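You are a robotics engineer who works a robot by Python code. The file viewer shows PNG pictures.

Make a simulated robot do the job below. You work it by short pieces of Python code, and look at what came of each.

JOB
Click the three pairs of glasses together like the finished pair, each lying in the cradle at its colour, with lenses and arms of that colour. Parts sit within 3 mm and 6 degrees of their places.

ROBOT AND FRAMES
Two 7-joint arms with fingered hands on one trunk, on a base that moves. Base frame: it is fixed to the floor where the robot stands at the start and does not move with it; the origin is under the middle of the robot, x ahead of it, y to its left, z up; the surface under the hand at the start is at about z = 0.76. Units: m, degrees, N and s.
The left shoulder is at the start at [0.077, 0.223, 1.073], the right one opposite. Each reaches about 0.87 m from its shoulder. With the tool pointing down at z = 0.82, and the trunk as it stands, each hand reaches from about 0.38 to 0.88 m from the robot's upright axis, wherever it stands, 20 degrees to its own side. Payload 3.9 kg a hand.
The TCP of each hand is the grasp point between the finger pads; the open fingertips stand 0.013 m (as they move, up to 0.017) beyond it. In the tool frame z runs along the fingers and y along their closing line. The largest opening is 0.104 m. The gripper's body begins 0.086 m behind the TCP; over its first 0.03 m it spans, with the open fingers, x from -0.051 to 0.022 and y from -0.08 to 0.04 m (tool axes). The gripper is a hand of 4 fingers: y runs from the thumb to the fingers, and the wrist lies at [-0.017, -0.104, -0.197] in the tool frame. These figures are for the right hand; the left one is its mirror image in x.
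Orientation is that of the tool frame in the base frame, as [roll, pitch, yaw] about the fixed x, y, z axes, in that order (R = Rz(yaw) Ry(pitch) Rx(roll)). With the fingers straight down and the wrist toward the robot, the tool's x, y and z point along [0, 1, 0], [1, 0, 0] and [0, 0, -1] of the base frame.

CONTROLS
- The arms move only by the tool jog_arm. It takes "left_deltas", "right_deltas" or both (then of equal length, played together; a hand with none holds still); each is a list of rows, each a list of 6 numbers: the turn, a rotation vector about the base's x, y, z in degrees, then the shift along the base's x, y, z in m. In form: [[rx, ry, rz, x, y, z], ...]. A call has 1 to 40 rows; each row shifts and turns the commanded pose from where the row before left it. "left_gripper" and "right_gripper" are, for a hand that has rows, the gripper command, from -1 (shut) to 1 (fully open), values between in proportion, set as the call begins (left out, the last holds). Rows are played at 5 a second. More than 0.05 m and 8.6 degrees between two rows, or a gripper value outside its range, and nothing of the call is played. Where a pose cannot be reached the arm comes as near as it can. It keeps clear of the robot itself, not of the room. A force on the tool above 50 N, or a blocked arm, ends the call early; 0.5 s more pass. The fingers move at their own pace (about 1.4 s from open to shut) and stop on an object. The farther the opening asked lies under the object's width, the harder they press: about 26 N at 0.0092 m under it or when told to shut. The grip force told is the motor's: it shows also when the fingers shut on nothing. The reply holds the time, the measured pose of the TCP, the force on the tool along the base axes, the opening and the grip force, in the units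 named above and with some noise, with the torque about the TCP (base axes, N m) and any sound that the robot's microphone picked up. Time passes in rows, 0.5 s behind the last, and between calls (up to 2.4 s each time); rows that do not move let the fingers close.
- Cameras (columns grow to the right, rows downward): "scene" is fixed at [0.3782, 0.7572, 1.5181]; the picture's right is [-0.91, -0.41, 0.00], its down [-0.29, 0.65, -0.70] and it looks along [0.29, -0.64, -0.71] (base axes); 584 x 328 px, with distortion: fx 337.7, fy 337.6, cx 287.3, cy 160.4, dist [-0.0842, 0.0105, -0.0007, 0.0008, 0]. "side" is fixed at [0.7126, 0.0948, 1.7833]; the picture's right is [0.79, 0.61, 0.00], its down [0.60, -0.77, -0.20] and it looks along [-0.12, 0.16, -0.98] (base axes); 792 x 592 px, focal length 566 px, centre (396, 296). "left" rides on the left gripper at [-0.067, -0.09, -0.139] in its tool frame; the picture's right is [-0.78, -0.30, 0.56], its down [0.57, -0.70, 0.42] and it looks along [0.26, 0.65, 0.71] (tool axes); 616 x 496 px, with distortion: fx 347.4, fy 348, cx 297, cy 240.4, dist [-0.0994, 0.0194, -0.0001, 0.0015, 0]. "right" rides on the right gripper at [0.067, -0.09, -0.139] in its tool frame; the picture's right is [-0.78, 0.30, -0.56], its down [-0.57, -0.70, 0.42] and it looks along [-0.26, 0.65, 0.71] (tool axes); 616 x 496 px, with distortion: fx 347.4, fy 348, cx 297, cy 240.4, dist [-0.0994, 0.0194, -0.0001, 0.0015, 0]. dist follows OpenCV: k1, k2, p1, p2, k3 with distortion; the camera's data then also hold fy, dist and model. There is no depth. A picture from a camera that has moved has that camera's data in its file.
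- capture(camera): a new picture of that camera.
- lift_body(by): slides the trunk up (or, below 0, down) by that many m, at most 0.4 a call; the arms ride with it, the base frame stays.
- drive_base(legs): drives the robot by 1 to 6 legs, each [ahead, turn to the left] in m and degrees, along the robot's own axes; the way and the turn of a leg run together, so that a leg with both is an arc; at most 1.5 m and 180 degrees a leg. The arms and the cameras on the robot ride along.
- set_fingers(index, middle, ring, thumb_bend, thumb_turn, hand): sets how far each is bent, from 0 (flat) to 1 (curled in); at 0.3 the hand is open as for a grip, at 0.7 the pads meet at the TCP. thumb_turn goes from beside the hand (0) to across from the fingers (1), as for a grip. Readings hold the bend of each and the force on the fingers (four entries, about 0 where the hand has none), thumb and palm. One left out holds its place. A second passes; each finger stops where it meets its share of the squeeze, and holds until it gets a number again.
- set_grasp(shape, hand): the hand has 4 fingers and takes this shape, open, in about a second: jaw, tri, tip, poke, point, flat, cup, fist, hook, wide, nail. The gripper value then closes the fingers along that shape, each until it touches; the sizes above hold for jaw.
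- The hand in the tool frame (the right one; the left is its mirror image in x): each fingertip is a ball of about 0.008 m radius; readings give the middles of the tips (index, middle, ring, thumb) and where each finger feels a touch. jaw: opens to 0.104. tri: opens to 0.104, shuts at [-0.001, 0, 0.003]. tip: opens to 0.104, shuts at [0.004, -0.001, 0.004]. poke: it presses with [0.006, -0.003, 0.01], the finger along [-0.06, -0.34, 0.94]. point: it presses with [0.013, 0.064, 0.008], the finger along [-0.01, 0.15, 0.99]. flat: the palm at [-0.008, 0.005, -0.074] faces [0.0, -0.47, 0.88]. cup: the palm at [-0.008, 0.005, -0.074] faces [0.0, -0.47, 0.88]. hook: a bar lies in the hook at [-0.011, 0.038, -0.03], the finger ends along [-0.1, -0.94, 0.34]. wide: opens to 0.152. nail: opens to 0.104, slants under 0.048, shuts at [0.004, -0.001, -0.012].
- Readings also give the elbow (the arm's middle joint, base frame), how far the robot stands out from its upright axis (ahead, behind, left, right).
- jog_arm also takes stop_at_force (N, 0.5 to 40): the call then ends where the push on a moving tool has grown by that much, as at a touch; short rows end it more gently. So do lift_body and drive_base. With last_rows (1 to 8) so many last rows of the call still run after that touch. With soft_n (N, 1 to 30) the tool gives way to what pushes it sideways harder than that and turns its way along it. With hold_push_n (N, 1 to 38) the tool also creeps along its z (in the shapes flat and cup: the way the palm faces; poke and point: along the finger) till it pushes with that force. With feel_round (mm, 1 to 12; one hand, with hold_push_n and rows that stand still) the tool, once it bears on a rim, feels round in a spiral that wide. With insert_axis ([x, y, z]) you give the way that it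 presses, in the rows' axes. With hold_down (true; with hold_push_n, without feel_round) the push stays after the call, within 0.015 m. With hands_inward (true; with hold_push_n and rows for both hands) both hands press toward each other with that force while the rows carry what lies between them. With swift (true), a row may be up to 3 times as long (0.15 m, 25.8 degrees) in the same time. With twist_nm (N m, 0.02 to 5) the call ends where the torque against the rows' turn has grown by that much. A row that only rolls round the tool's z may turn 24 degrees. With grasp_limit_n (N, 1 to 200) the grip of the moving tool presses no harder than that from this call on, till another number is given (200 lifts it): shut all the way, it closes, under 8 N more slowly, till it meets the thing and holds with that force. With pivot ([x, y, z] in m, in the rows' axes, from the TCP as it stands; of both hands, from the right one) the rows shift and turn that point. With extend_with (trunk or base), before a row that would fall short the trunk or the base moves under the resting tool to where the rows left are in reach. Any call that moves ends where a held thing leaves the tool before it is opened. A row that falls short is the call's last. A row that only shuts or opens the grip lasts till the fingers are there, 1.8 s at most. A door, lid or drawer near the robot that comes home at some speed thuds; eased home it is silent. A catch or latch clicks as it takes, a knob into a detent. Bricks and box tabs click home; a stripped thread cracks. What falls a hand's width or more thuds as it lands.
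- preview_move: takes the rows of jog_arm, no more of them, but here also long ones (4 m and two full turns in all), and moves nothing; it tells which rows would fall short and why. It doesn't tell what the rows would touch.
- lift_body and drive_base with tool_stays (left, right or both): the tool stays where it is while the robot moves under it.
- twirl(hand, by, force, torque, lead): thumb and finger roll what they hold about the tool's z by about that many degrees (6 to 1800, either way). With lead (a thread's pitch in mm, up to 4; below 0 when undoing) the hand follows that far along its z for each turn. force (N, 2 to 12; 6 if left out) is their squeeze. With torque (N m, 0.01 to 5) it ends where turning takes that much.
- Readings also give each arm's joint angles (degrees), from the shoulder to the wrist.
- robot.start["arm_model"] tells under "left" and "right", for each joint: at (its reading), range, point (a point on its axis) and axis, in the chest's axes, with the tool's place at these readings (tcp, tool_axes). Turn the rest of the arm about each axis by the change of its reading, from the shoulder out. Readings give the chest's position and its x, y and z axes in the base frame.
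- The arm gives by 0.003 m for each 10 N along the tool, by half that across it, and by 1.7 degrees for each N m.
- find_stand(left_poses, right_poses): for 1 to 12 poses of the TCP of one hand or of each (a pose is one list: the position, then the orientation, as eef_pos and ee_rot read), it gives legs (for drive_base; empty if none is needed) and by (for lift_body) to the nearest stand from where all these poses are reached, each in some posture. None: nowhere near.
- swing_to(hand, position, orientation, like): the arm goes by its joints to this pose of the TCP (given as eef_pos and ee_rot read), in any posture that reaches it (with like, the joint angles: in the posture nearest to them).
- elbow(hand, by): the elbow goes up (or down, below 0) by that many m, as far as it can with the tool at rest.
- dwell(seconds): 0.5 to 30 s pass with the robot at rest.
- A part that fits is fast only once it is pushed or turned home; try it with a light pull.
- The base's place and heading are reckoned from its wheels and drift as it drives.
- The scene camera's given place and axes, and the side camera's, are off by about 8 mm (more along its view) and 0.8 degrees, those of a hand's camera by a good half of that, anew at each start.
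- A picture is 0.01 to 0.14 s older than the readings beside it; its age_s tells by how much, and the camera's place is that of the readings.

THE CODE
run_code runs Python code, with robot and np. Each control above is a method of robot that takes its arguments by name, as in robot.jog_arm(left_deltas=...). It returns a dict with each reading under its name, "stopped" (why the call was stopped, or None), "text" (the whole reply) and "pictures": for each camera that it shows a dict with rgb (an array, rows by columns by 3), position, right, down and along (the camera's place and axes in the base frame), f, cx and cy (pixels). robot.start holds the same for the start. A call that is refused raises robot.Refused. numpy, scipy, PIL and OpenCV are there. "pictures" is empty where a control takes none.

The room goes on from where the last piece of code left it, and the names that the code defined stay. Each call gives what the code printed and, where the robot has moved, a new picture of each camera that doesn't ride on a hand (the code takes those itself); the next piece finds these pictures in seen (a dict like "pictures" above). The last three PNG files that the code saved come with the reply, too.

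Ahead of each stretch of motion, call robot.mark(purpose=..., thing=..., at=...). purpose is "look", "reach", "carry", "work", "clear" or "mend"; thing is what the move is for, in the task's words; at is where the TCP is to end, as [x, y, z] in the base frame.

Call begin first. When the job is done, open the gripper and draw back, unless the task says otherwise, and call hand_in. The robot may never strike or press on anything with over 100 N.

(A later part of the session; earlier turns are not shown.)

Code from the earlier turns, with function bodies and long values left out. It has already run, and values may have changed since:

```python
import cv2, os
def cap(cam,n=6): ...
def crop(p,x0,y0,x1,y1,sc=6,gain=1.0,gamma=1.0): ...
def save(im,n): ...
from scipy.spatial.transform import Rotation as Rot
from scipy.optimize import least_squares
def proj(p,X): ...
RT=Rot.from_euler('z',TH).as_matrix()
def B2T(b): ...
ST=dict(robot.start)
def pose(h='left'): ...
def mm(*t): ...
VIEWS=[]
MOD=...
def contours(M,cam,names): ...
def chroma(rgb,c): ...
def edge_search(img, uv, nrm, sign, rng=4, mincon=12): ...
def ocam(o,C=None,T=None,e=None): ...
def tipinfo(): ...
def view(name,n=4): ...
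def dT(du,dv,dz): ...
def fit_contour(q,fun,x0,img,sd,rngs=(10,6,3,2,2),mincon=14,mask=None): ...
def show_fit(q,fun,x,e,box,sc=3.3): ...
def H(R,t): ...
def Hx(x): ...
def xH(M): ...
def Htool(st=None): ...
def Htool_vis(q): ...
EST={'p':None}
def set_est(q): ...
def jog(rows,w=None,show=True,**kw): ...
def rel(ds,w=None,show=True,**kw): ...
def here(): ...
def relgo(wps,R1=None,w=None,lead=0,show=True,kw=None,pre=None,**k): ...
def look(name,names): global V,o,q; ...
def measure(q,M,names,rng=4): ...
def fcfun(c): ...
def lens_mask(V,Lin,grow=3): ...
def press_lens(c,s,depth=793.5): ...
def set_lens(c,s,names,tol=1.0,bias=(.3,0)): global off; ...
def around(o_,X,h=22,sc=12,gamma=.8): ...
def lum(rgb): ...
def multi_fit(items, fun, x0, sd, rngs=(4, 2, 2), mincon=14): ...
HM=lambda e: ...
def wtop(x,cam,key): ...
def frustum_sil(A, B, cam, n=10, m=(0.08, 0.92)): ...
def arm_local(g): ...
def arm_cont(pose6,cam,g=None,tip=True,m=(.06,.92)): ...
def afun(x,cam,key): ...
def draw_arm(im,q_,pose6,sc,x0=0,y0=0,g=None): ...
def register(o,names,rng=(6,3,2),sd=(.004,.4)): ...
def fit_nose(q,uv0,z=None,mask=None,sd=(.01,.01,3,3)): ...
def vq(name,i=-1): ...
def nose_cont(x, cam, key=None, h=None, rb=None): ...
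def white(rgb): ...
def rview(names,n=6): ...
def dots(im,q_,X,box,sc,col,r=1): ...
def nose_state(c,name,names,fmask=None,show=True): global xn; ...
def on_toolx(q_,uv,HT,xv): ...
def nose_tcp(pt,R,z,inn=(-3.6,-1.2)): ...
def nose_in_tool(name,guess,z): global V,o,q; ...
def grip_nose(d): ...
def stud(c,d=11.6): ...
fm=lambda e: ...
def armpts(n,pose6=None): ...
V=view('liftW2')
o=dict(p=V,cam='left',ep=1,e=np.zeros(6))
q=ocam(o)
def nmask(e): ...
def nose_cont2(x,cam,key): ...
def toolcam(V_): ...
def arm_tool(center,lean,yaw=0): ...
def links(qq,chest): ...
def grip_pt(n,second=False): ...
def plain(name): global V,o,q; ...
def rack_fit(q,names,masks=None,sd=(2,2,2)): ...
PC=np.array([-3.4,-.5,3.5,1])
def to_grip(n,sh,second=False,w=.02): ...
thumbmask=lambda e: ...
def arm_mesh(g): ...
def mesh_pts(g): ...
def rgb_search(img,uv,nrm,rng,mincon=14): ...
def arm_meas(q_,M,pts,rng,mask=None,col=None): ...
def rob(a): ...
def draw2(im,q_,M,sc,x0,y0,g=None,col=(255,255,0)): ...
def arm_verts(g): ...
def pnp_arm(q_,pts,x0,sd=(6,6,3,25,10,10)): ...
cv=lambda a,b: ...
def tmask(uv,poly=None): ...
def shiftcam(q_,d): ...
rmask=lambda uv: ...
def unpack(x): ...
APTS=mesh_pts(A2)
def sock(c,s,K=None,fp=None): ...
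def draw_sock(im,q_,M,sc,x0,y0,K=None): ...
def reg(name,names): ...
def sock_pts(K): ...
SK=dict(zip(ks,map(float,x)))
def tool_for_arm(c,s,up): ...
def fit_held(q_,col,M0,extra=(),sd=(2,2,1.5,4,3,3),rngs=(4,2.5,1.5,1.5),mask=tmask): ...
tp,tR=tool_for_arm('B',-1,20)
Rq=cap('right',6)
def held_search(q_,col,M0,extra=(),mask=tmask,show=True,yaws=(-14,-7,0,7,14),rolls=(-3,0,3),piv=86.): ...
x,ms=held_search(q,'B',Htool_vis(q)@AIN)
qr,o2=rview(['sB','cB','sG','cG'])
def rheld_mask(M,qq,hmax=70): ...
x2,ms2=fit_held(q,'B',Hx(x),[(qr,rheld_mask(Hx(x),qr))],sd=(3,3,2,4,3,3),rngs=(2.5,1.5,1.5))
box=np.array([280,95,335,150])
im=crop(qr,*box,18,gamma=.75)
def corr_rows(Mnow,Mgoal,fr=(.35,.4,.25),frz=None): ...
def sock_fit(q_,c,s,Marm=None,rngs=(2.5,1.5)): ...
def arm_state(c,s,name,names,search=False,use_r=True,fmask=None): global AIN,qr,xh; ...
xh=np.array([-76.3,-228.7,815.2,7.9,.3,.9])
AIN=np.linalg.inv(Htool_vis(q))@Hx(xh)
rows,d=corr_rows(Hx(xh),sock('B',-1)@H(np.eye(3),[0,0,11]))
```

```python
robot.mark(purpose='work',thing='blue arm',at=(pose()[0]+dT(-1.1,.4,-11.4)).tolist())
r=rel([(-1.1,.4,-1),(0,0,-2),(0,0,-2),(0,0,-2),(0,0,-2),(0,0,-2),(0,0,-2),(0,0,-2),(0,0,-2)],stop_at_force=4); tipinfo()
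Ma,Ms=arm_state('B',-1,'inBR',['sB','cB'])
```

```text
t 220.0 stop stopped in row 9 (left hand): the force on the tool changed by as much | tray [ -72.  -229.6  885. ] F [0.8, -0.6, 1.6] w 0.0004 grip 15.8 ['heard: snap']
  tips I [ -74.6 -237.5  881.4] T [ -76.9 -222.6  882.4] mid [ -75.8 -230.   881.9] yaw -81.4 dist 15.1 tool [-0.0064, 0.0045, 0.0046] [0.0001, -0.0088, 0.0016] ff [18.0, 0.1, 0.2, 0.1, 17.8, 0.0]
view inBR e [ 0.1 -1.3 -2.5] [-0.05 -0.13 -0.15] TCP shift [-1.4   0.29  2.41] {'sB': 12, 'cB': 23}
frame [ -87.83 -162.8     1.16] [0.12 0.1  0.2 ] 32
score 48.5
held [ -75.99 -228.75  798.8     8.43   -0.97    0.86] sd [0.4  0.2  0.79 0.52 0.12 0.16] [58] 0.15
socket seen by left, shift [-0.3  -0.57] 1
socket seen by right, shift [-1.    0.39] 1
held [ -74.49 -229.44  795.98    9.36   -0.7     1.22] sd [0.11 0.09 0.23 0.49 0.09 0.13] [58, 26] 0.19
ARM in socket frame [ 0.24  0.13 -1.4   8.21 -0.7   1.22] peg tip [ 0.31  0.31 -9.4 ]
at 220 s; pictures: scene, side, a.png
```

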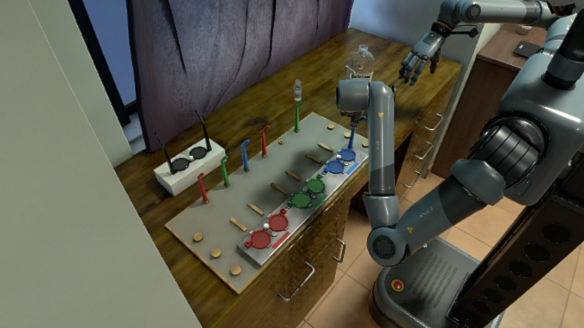

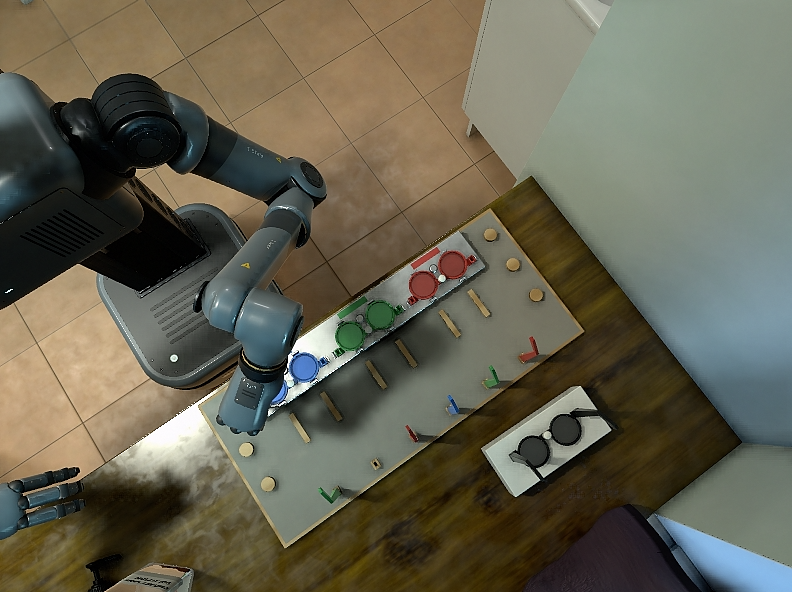

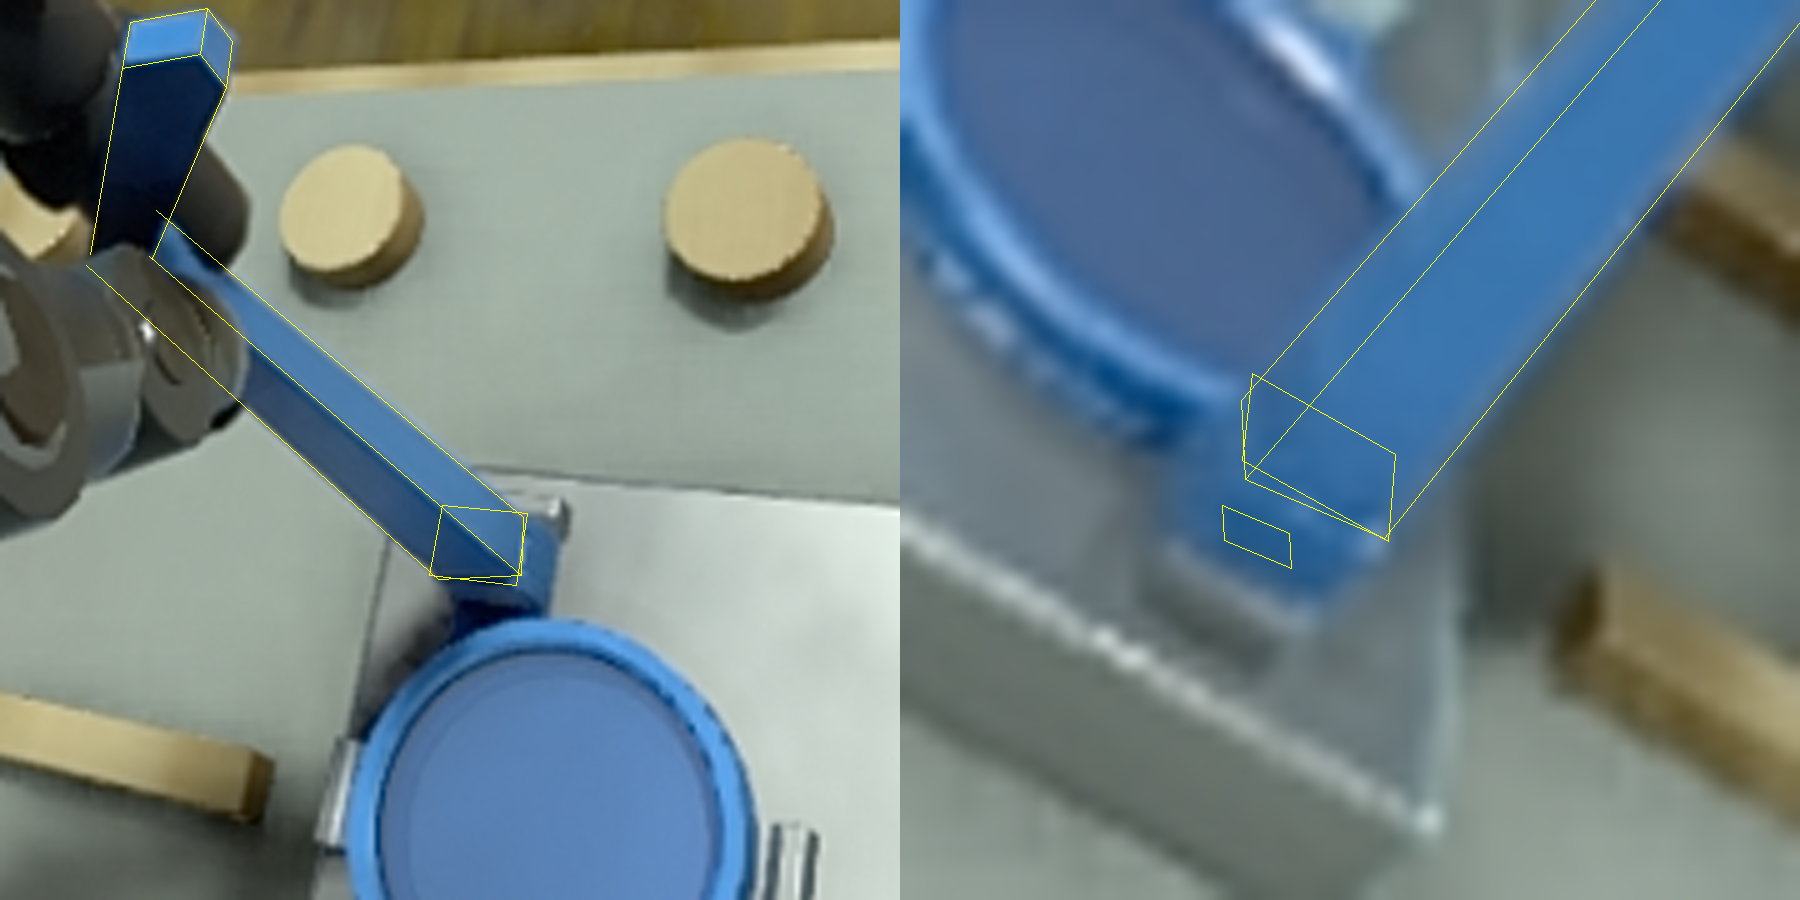

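```python
robot.mark(purpose='clear',thing='blue arm',at=(pose()[0]+dT(0,0,3)).tolist())
r=rel([(0,0,0),(0,0,3)],w=.02); tipinfo()
THUMB_OPEN=np.array([[250,302],[270,302],[285,314],[303,311],[316,315],[326,328],[326,345],[318,356],[250,385]],np.float32)
def standing(c,s,name,names,fmask=None,mask=None):
    look(name,names)
    xf,s_,e,m=fit_contour(q,fcfun(c),[MOD['c'+c+k] for k in 'uva'],chroma(q['rgb'],c),(1,1,.7),rngs=(3,2,2),mask=fmask or (lambda e:e[:,0]>330)); print('frame',np.round(xf,2),np.round(s_,2),len(e))
    for k,v in zip('uva',xf): MOD['c'+c+k]=v
    x,ms=held_search(q,c,sock(c,s),mask=mask or (lambda uv:tmask(uv,THUMB_OPEN)),yaws=(-7,0,7),rolls=(-2,0,2),piv=0)
    print('ARM in socket frame',np.round(xH(np.linalg.inv(sock(c,s))@Hx(x)),2))
    box=np.array([260,235,440,415]); im=crop(q,*box,5,gamma=.75); draw2(im,q,Hx(x),5,*box[:2]); im2=crop(q,*box,5,gamma=.75); draw2(im2,q,sock(c,s),5,*box[:2],col=(255,0,255)); save(np.hstack([im,im2]),'a.png'); return x
x=standing('B',-1,'relBR',['sB','cB'])
```

```text
t 221.6 stop  | tray [ -72.4 -229.7  888.9] F [-0.5, -0.2, -0.2] w 0.0204 grip 0.1 []
  tips I [ -69.1 -248.9  887.4] T [ -83.5 -215.   884.4] mid [ -76.3 -232.   885.9] yaw -67.1 dist 36.9 tool [-0.0081, 0.0173, 0.0041] [-0.0005, -0.0188, 0.0024] ff [0.0, 0.1, 0.0, 0.0, 0.0, 0.0]
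view relBR e [ 0.3 -0.8 -1.6] [-0.1  -0.13 -0.19] TCP shift [-1.04  0.39  1.34] {'sB': 12, 'cB': 22}
frame [ -87.91 -162.89    1.46] [0.12 0.1  0.22] 31
score 44.8
held [ -76.22 -228.54  798.68    7.99    0.68    0.72] sd [0.47 0.23 0.89 0.53 0.14 0.18] [54] 0.17
ARM in socket frame [-2.04  0.54  1.3   6.54  0.68  0.72]
at 222 s; pictures: scene, side, a.png
```

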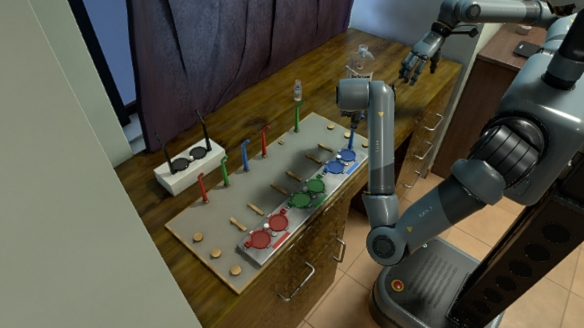

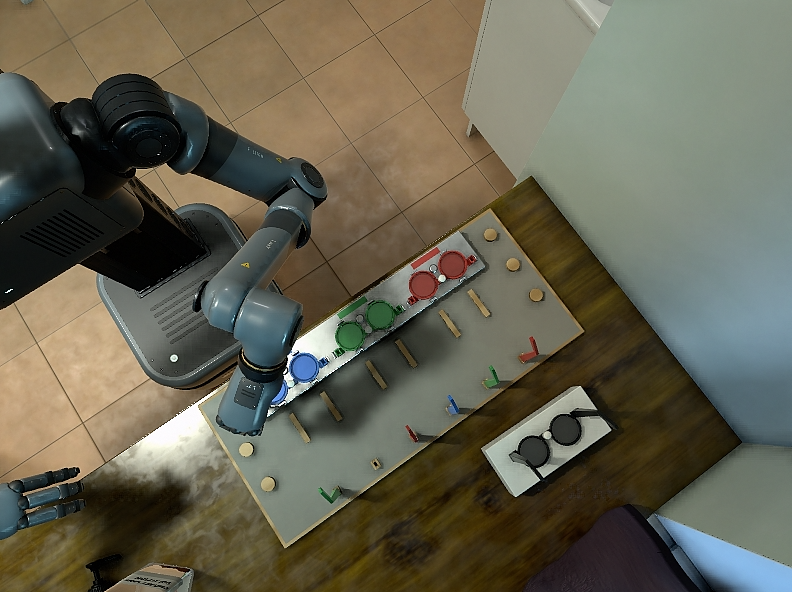

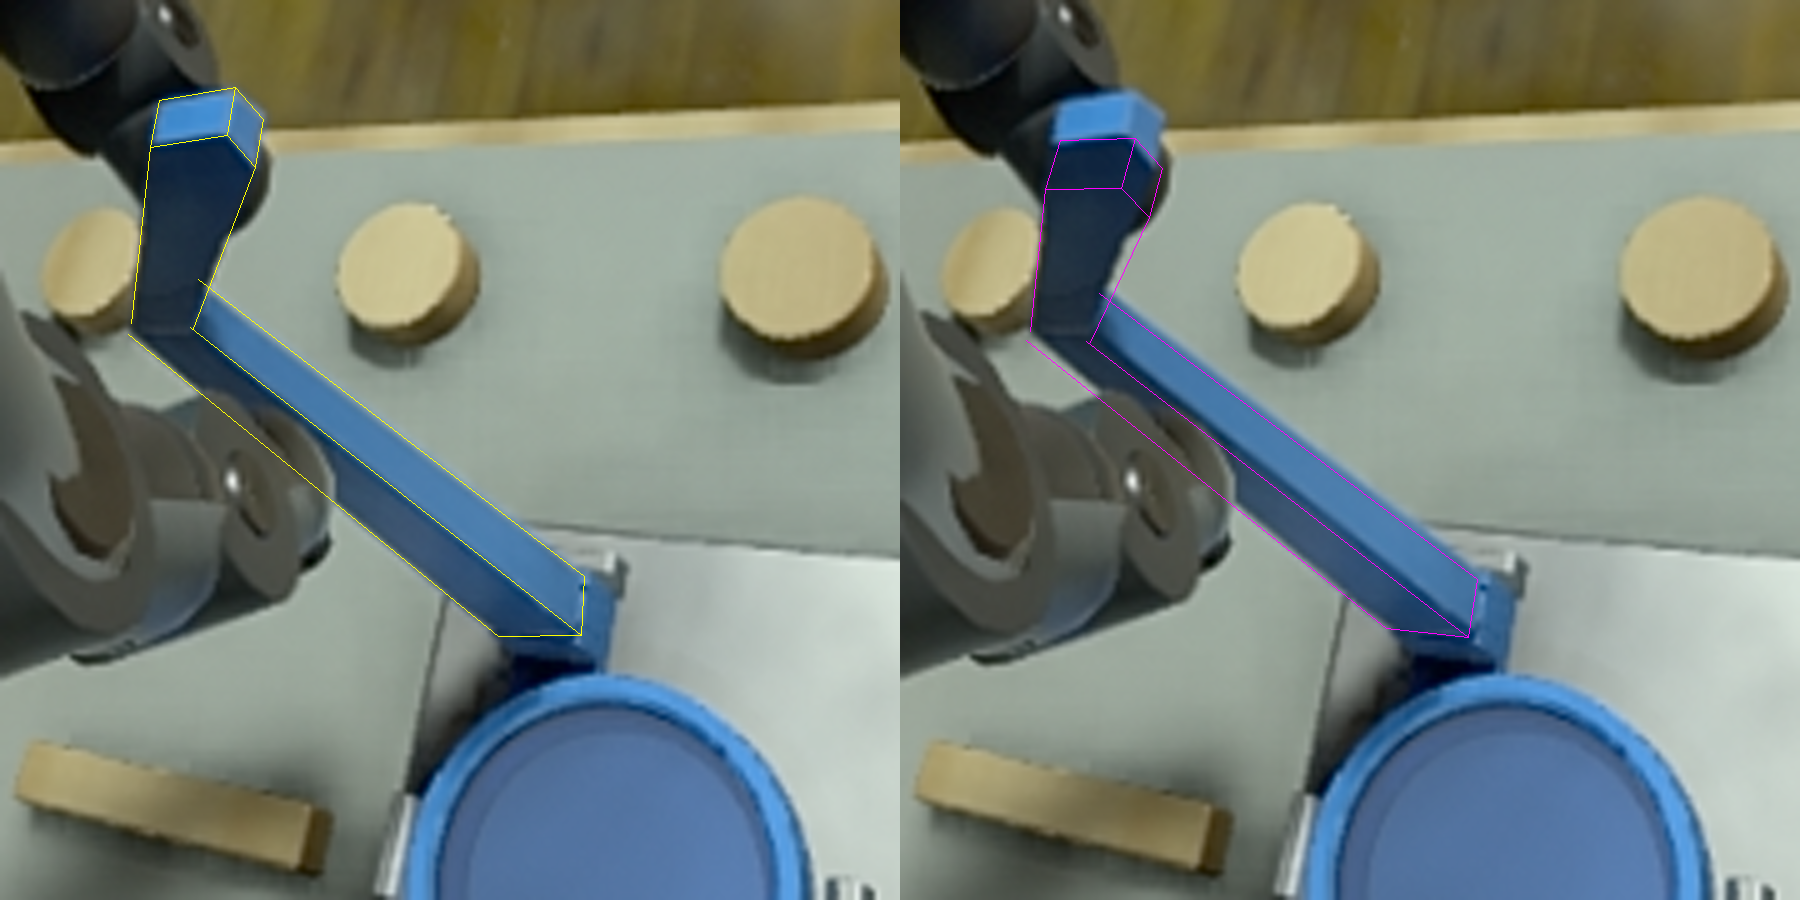

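```python
HT=Htool_vis(q); ax=(Hx(x)@[0,0,88,1])[:3]; pc=(HT@PC)[:3]; print(ax,pc)
Hn=H(np.eye(3),[ax[0],ax[1],pc[2]])@Hx([0,0,0,-8,0,0])@H(np.eye(3),-pc)@HT
d=Hn[:3,3]-HT[:3,3]; print(d)
robot.mark(purpose='mend',thing='blue arm',at=(pose()[0]+dT(*d)).tolist())
r=jog([[0,0,-4]+dT(*(d/2)).tolist()]*2)
r=rel([(0,0,0)]*3,w=0,grasp_limit_n=10); tipinfo(); print(r['left_ft_torque'])
x=standing('B',-1,'regripBR',['sB','cB'],mask=tmask)
```

```text
[ -75.0344 -229.4909  886.6706] [ -76.4449 -231.3097  886.9531]
[1.6582 1.3753 0.    ]
t 222.6 stop  | tray [ -71.3 -227.1  889.4] F [0.6, 0.7, 0.5] w 0.0204 grip 0.2 []
t 224.3 stop  | tray [ -69.9 -226.8  889.8] F [0.5, 0.2, 1.3] w 0.0001 grip 9.7 ['heard: pop']
  tips I [ -73.8 -235.3  885.7] T [ -71.8 -217.9  886.6] mid [ -72.8 -226.6  886.2] yaw -96.6 dist 17.5 tool [-0.007, 0.0053, 0.0052] [0.0025, -0.0091, 0.002] ff [10.3, 0.1, 0.0, 0.0, 10.1, 0.0]
[0.03, 0.01, 0.03]
view regripBR e [-1.4 -3.7 -5.4] [ 0.09 -0.14 -0.02] TCP shift [-2.03  0.    6.59] {'sB': 15, 'cB': 19}
frame [ -87.92 -162.63    1.03] [0.15 0.11 0.23] 28
score 39.1
held [ -76.58 -229.73  798.87   -2.45   -1.22   -2.82] sd [0.55 0.41 1.3  0.64 0.22 0.16] [44] 0.1
ARM in socket frame [-1.92 -0.84  1.48 -3.48 -1.22 -2.82]
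at 224 s; pictures: scene, side, a.png
```

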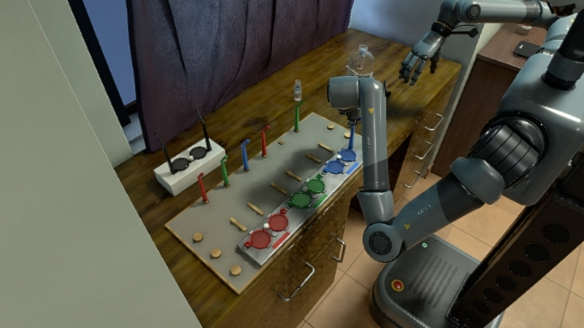

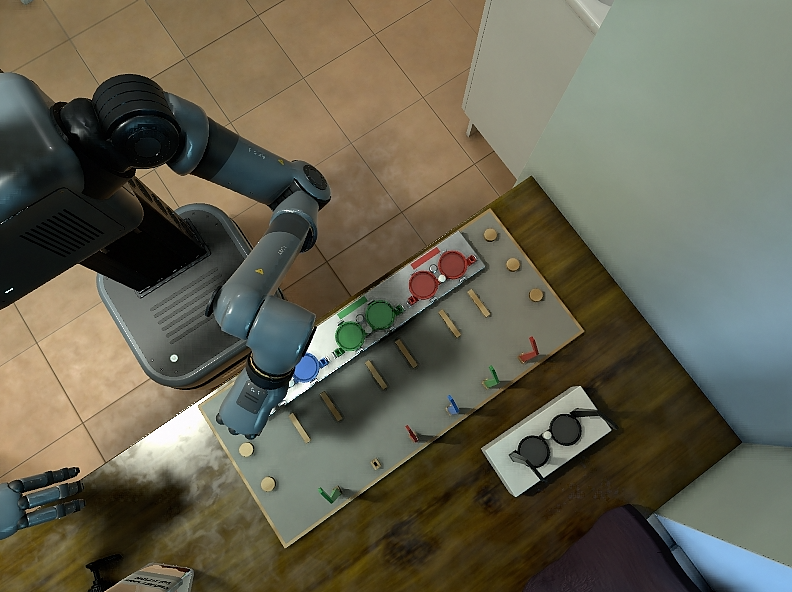

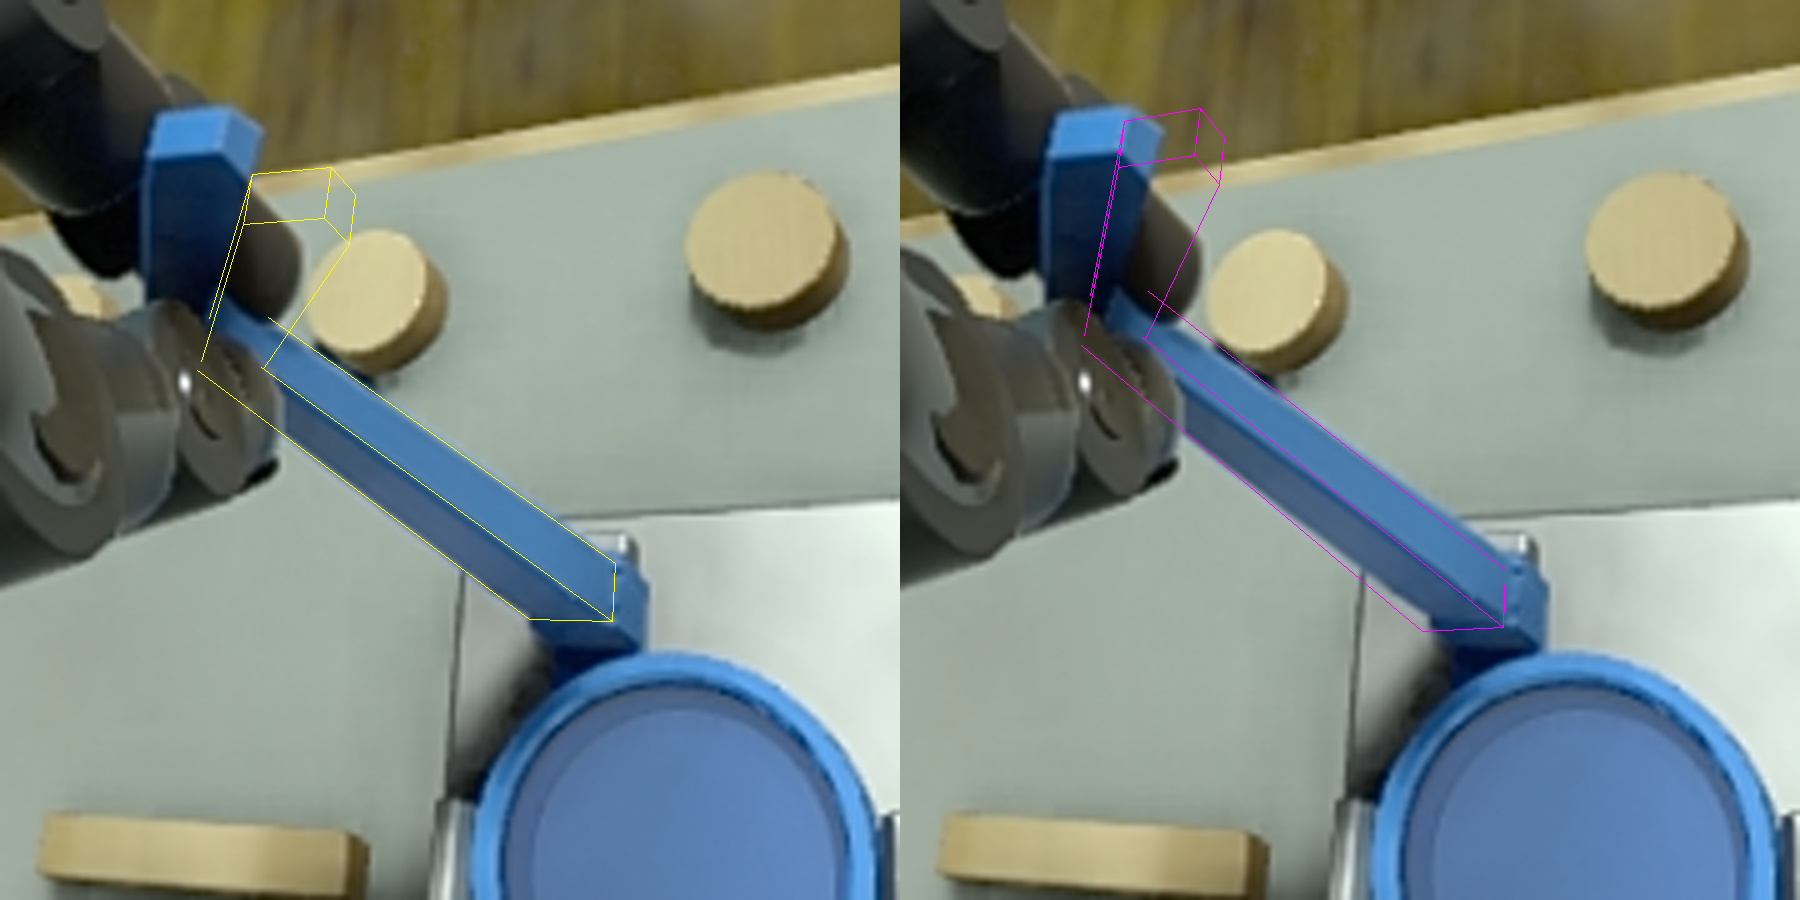

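```python
def look2(name,cols,stk,V_=None,fmask=None,show=True):
    """camera and frame poses together, from stickers and rings"""
    global V,o,q
    V=V_ or view(name); o=dict(p=V,cam='left',ep=1,names=stk,pts={},meas={},e=np.zeros(6))
    x0=np.r_[np.zeros(6),np.concatenate([[MOD['c'+c+k] for k in 'uva'] for c in cols])]; x=x0.copy()
    sd=np.r_[[.0012]*3,[np.radians(.15)]*3,np.tile([.7,.7,.6],len(cols))]; fmask=fmask or (lambda e:e[:,0]>322)
    for g_ in (5,3,2):
        q_=ocam(o,e=x[:6]); ms=measure(q_,MOD,stk,g_); fr=[]
        for i,c in enumerate(cols):
            X,Tn,N,sg=fcfun(c)(x[6+3*i:9+3*i],q_['position']); uv=proj(q_,X); t=proj(q_,X+.1*Tn)-uv; t/=np.linalg.norm(t,axis=1,keepdims=True); nr=np.c_[t[:,1],-t[:,0]]
            nr*=np.sign((nr*(proj(q_,X+.1*N)-uv)).sum(1))[:,None]; e,ok=edge_search(chroma(q_['rgb'],c),uv,nr,sg,g_,14)
            ok&=fmask(e)&((X-q_['position'])@q_['along']>.55*np.linalg.norm(X-q_['position'],axis=1)); ok[len(ok)//2*0:]&=ringouter(X,x[6+3*i:9+3*i]); fr.append((e,nr,ok))
        def f(x):
            q_=ocam(o,e=x[:6]); a=[]
            for nme,(X,_) in contours(MOD,q_['position'],list(ms)).items():
                ed,nr,ok=ms[nme]; a.append(((proj(q_,X[ok])-ed[ok])*nr[ok]).sum(1))
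            for i,c in enumerate(cols):
                e,nr,ok=fr[i]
                if ok.any(): a.append(((proj(q_,fcfun(c)(x[6+3*i:9+3*i],q_['position'])[0][ok])-e[ok])*nr[ok]).sum(1))
            return np.r_[rob(np.concatenate(a)/.5),(x-x0)/sd]
        s=least_squares(f,x,x_scale=sd); x=s.x
    o['e']=x[:6]; q=ocam(o); set_est(q); sg=np.sqrt(np.diag(np.linalg.inv(s.jac.T@s.jac)))
    for i,c in enumerate(cols):
        for k,v in zip('uva',x[6+3*i:9+3*i]): MOD['c'+c+k]=v
    if show: print(name,'TCP shift',np.round(Htool_vis(q)[:3,3]-Htool(V['st'])[:3,3],2),'rot',np.round(np.degrees(x[3:6]),2),'frames',np.round(x[6:],2),'sd',np.round(sg[6:],2),{k:int(m[2].sum()) for k,m in ms.items()},[int(m[2].sum()) for m in fr],round(float(np.median(np.abs(s.fun[:-len(x)])))*.5,2))
    return q
def ringouter(X,fp):
    M=np.linalg.inv(Hx([fp[0],fp[1],0,fp[2],0,0])); L_=X@M[:3,:3].T+M[:3,3]; return np.hypot(L_[:,0],np.abs(L_[:,1])-33)>22.5
qr,o2=rview(['sB','sG','sR','cG'])
xBr,s_,e,m=fit_contour(qr,fcfun('B'),[-87.4,-162.65,.1],chroma(qr['rgb'],'B'),(2,2,2),rngs=(2,2,2)); print('right cam frame',np.round(xBr,2),np.round(s_,2),len(e))
for nm_ in ('overBR','overBR2','inBR','relBR','regripBR'):
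    MOD['cBu'],MOD['cBv'],MOD['cBa']=-87.4,-162.65,.1
    look2(nm_,['B'],['sB'],[v for v in VIEWS if v['name']==nm_][-1])
save(show_fit(q,fcfun('B'),[MOD['cB'+k] for k in 'uva'],np.zeros((0,2)),np.array([300,320,520,496]),4.5),'b.png')
cv=lambda a,b:(260+a/5-.5,235+b/5-.5)
xh=pnp_arm(q,{'p1+':cv(152,157),'p2+':cv(222,150),'p3+':cv(250,178),'p1-':cv(160,113),'p2-':cv(228,105),'p3-':cv(262,130),'a-+':cv(612,620),'a--':cv(616,562),'a++':cv(530,618)},np.array([-75.3,-229,797.4,-3,0,0.]),sd=(1,1,.7,20,8,8))
xh,ms=fit_held(q,'B',Hx(xh),sd=(1,1,.7,4,3,3),rngs=(2.5,1.5,1.5)); print(np.round(xH(np.linalg.inv(sock('B',-1))@Hx(xh)),2))
box=np.array([260,235,440,415]); im=crop(q,*box,5,gamma=.75); draw2(im,q,Hx(xh),5,*box[:2]); save(im,'a.png')
```

```text
right cam frame [ -89.07 -161.33   -0.77] [0.17 0.24 0.29] 42
overBR TCP shift [-0.07 -0.33  0.43] rot [ 0.04 -0.03 -0.01] frames [ -87.03 -162.71    0.24] sd [0.18 0.2  0.24] {'sB': 12} [34] 0.17
overBR2 TCP shift [-1.64  1.11  1.53] rot [-0.04  0.01  0.  ] frames [ -87.08 -163.01    0.37] sd [0.18 0.2  0.27] {'sB': 12} [32] 0.2
inBR TCP shift [-1.33 -0.17  1.31] rot [0.04 0.01 0.  ] frames [ -87.91 -163.01    0.75] sd [0.19 0.2  0.28] {'sB': 12} [32] 0.22
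relBR TCP shift [-1.22 -0.1   0.99] rot [0.03 0.01 0.01] frames [ -87.75 -163.19    0.91] sd [0.19 0.2  0.28] {'sB': 12} [31] 0.19
regripBR TCP shift [-1.17 -0.68  1.49] rot [ 0.07 -0.01 -0.  ] frames [ -88.79 -162.7     0.13] sd [0.18 0.2  0.27] {'sB': 15} [33] 0.23
pnp [ -77.1 -229.4  796.9   -3.1    3.    -0.2] rms 0.36
held [ -77.45 -229.16  797.48   -3.83    2.95   -0.24] sd [0.28 0.2  0.56 0.4  0.12 0.11] [63] 0.17
[-0.86 -0.02  0.09 -3.96  2.95 -0.24]
at 224 s; pictures: b.png, a.png
```

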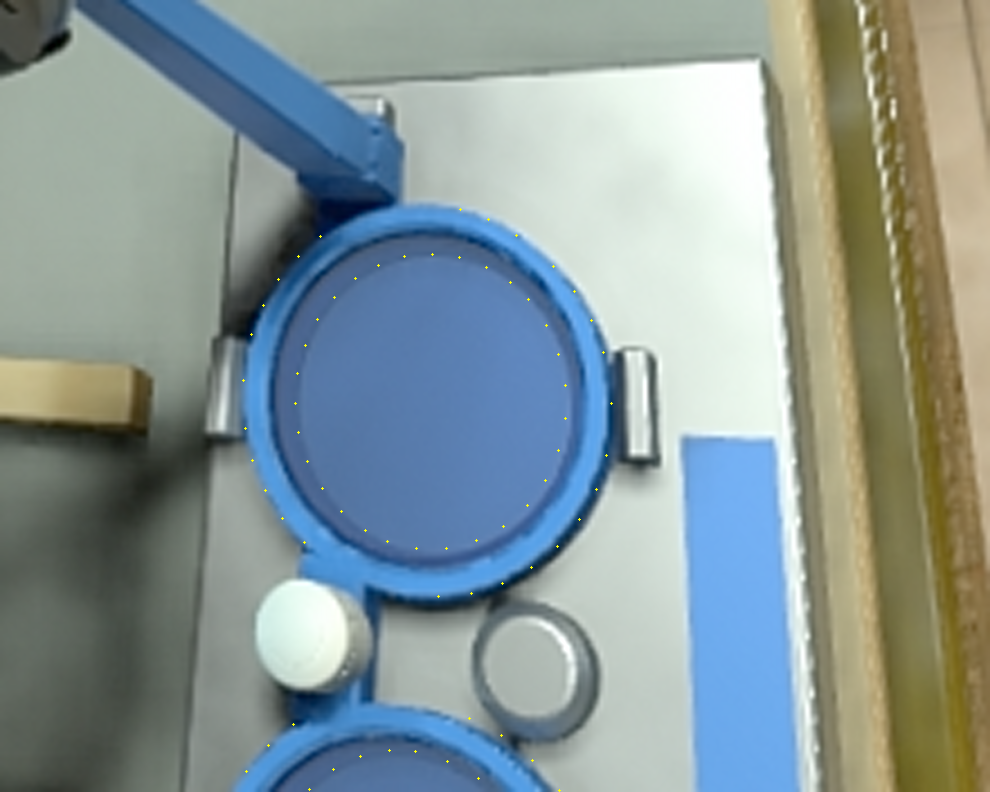

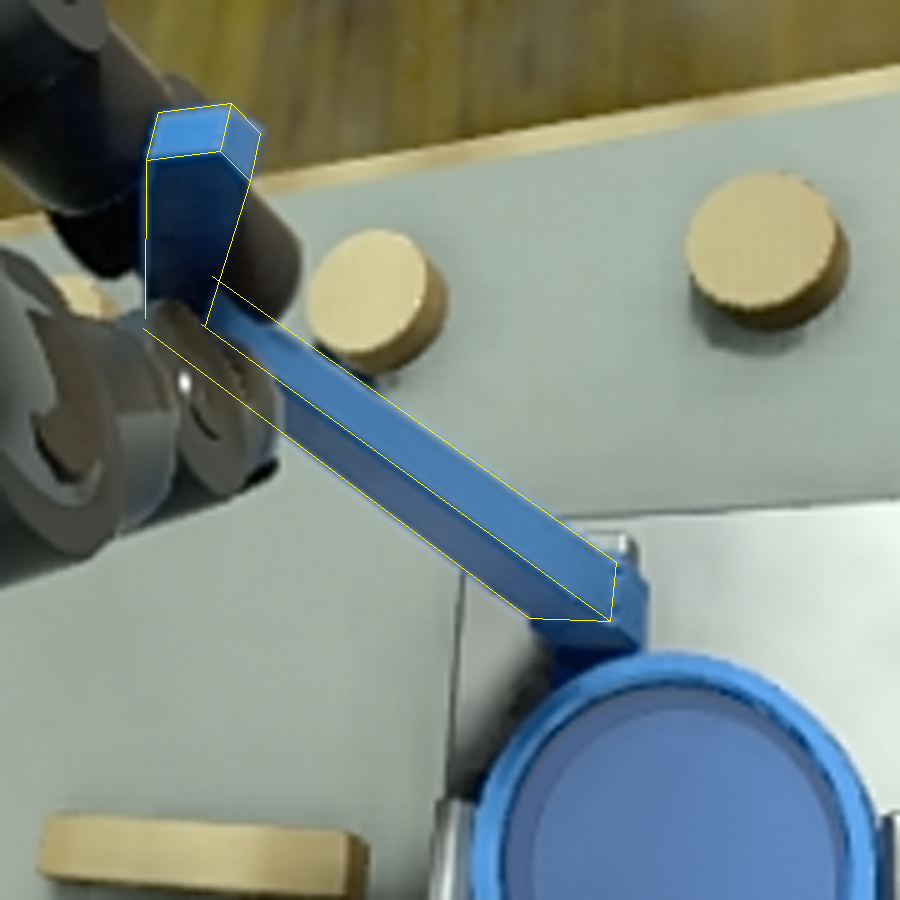

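```python
def arm_state(c,s,name,search=False,use_r=True,fmask=None,stk=None,cols=None,inside=False):
    global AIN,xh,qr
    look2(name,cols or [c],stk or ['s'+c],fmask=fmask)
    M0=Htool_vis(q)@AIN
    x,ms=held_search(q,c,M0) if search else held_search(q,c,M0,yaws=(-7,0,7),rolls=(0,))
    dl=np.zeros(2); ims=[]
    if inside:
        x[:3]=sock(c,s)[:3,3] if x[2]<SK['z']+2.5 else x[:3]
        x,ms=fit_held(q,c,Hx(x),sd=(1.5,1.5,.5,4,3,3),rngs=(3,2,1.5))
    else:
        dl,n=sock_fit(q,c,s,Hx(x)); print('socket seen by left, shift',np.round(dl,2),n); dl=dl*(.7 if n>=8 else 0)
    if use_r and not inside:
        qr,o2=rview(['sB','sG','sR']); dr,n=sock_fit(qr,c,s,Hx(x)); print('socket seen by right, shift',np.round(dr,2),n)
        xr,s_,e,m=fit_contour(qr,fcfun(c),[MOD['c'+c+k] for k in 'uva'],chroma(qr['rgb'],c),(2,2,.01),rngs=(2,2,2)); df=xr[:2]-[MOD['c'+c+k] for k in 'uv']; print('frame seen by right, shift',np.round(df,2),len(e))
        qr=shiftcam(qr,np.r_[dl-((dr+df)/2 if n>=8 else df),0,0,0,0])
        x,ms=fit_held(q,c,Hx(x),[(qr,rheld_mask(Hx(x),qr))],sd=(3,3,2,4,3,3),rngs=(2.5,1.5,1.5))
        a=proj(qr,x[:3])[0].astype(int); box=np.array([a[0]-22,max(a[1]-25,0),a[0]+28,max(a[1]-25,0)+50]); im=crop(qr,*box,18,gamma=.75); draw2(im,qr,Hx(x),18,*box[:2]); draw_sock(im,qr,H(np.eye(3),[*dl,0])@sock(c,s),18,*box[:2]); draw_sock(im,qr,Hx(x)@H(np.eye(3),[0,0,-8]),18,*box[:2],dict(a=6,b=3.6)); ims.append(im)
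    Ms=H(np.eye(3),[*dl,0])@sock(c,s); xh=x; AIN=np.linalg.inv(Htool_vis(q))@Hx(x)
    D=np.linalg.inv(Ms)@Hx(x); print('ARM in socket frame',np.round(xH(D),2),'peg tip',np.round((D@[0,0,-8,1])[:3],2))
    box=np.array([265,235,445,415]); im=crop(q,*box,5,gamma=.75); draw2(im,q,Hx(x),5,*box[:2]); draw_sock(im,q,Ms,5,*box[:2])
    save(np.hstack([im]+[i_ for i_ in ims if i_.shape[0]==900]),'a.png'); return Hx(x),Ms
AIN=np.linalg.inv(Htool_vis(q))@Hx(xh)
rows,d=corr_rows(Hx(xh),sock('B',-1)@H(np.eye(3),[0,0,10.5]),fr=(.5,.35,.15,0),frz=(.05,.2,.4,.35))
robot.mark(purpose='mend',thing='blue arm',at=(pose()[0]+dT(*d)).tolist())
r=jog(rows); tipinfo()
Ma,Ms=arm_state('B',-1,'overBR3')
```

```text
corr [-4.11  0.05 10.61] [ 0.15 -2.96  3.95]
t 225.4 stop  | tray [ -74.8 -227.1  900.7] F [-0.3, -0.4, -0.5] w 0.0001 grip 9.4 []
  tips I [ -78.  -235.8  896.4] T [ -78.5 -220.2  897.1] mid [ -78.2 -228.   896.7] yaw -88.1 dist 15.6 tool [-0.007, 0.0053, 0.0052] [0.0004, -0.0082, 0.0026] ff [10.6, 0.0, 0.0, 0.0, 10.5, 0.0]
overBR3 TCP shift [-0.5  -0.24  1.02] rot [ 0.05 -0.04 -0.  ] frames [ -88.57 -162.73    0.33] sd [0.18 0.2  0.27] {'sB': 14} [32] 0.19
score 45.3
held [ -74.52 -229.3   807.48   -0.54   -1.74   -0.55] sd [0.5  0.28 0.97 0.48 0.16 0.15] [58] 0.21
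socket seen by left, shift [-1.23 -0.15] 19
socket seen by right, shift [-2.07  1.01] 15
frame seen by right, shift [-0.53  1.11] 41
held [ -74.56 -229.27  807.64   -0.63   -1.78   -0.56] sd [0.1  0.08 0.2  0.4  0.08 0.11] [58, 28] 0.19
ARM in socket frame [ 2.44 -0.05 10.26 -0.96 -1.78 -0.56] peg tip [ 2.69 -0.13  2.26]
at 225 s; pictures: scene, side, a.png
```

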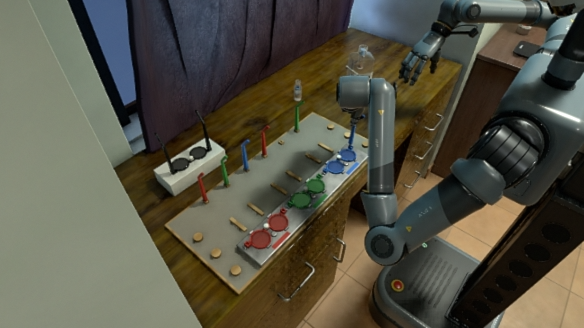

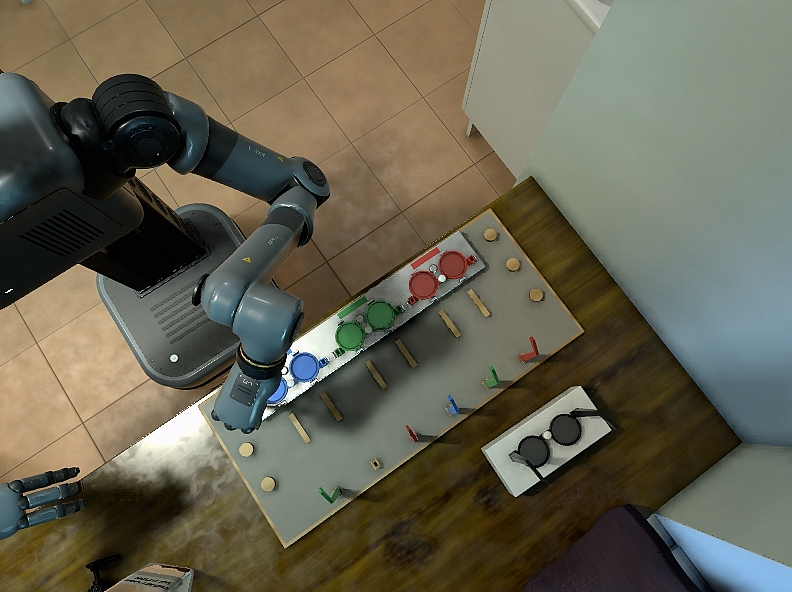

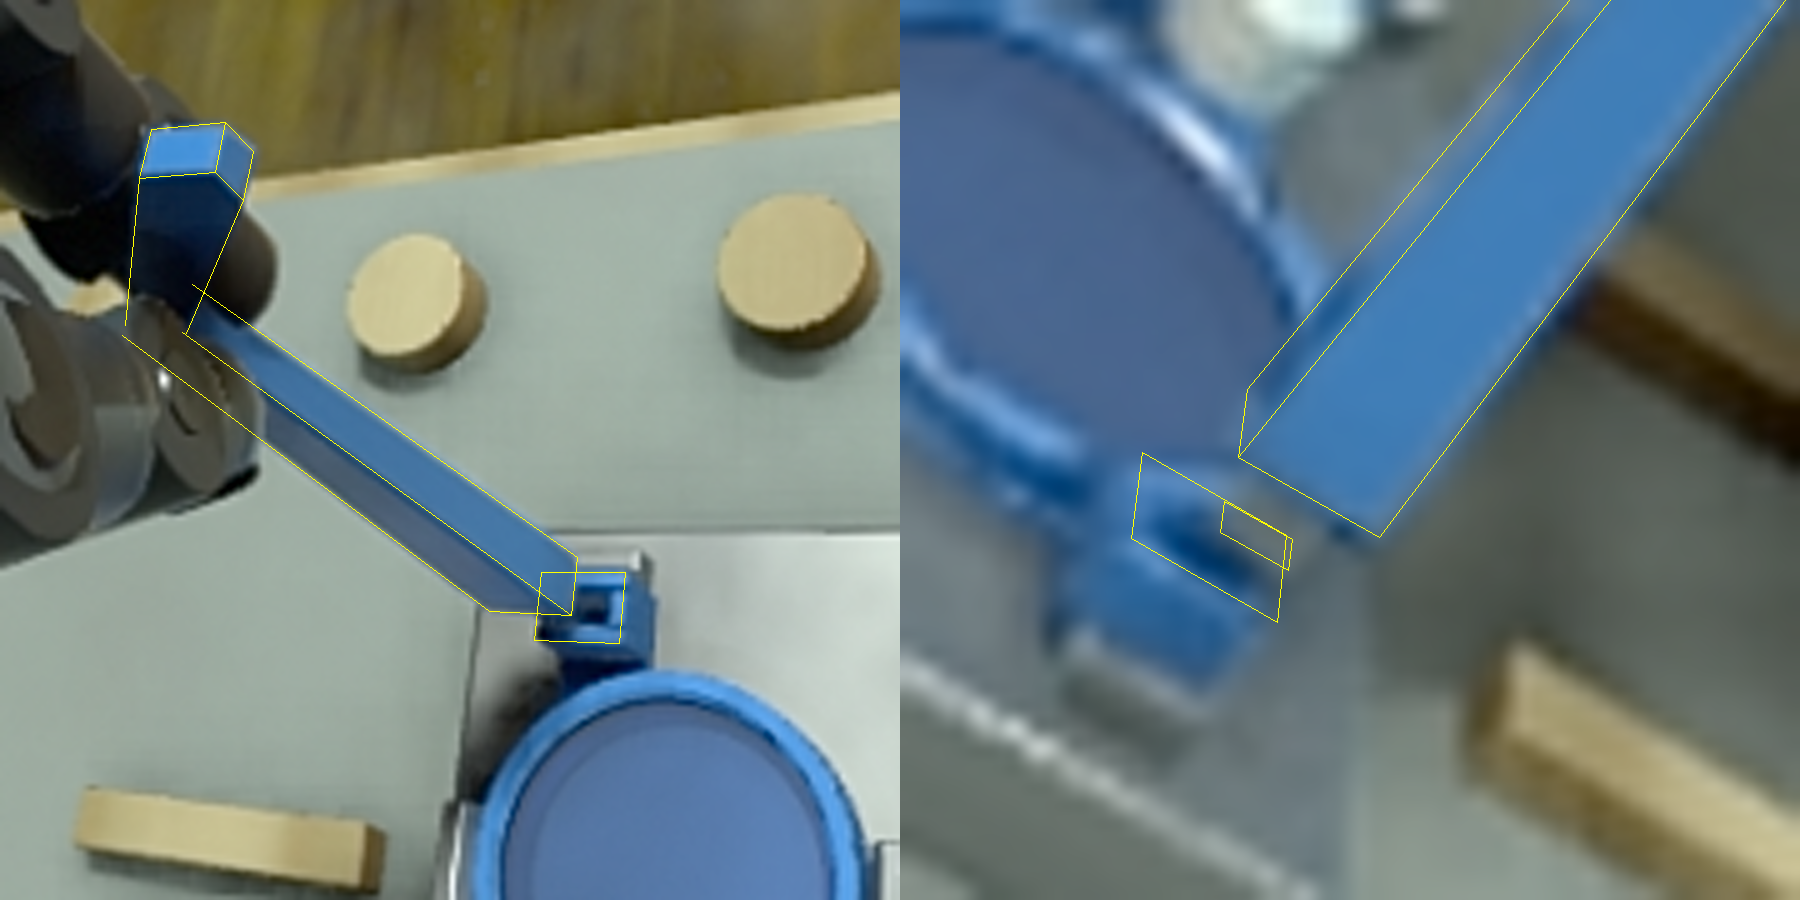

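```python
rows,d=corr_rows(Ma,Ms@H(np.eye(3),[0,0,9.6]),fr=(.6,.4))
robot.mark(purpose='mend',thing='blue arm',at=(pose()[0]+dT(d[0],d[1],d[2]-6)).tolist())
rows=rows+[[0,0,0]+dT(0,0,z_).tolist() for z_ in(-2,-2,-2)]
r=jog(rows,stop_at_force=2); tipinfo()
Ma,Ms=arm_state('B',-1,'inBR2')
```

```text
corr [ 0.45 -0.87 -0.67] [0.56 1.78 0.96]
t 226.8 stop  | tray [ -73.1 -226.1  893.9] F [-0.2, 0.3, -0.4] w 0.0001 grip 10.0 []
  tips I [ -76.2 -234.8  889.6] T [ -76.9 -219.2  890.4] mid [ -76.5 -227.   890. ] yaw -87.3 dist 15.6 tool [-0.007, 0.0053, 0.0052] [0.0004, -0.0082, 0.0026] ff [11.5, 0.0, 0.0, 0.0, 11.6, 0.1]
inBR2 TCP shift [-1.   -1.84  1.93] rot [ 0.13 -0.05 -0.06] frames [ -88.59 -162.58    0.14] sd [0.18 0.2  0.26] {'sB': 13} [33] 0.25
score 44.3
held [ -78.44 -228.51  803.16    1.03    0.45   -0.08] sd [0.47 0.26 0.97 0.49 0.16 0.15] [57] 0.19
socket seen by left, shift [-0.39 -0.63] 5
socket seen by right, shift [-1.93  0.72] 7
frame seen by right, shift [-0.55  0.94] 42
held [ -76.83 -229.37  801.1     1.66    0.47    0.01] sd [0.12 0.09 0.29 0.42 0.12 0.12] [57, 27] 0.2
ARM in socket frame [-0.45 -0.36  3.72  1.53  0.47  0.01] peg tip [-0.52 -0.36 -4.28]
at 227 s; pictures: scene, side, a.png
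```

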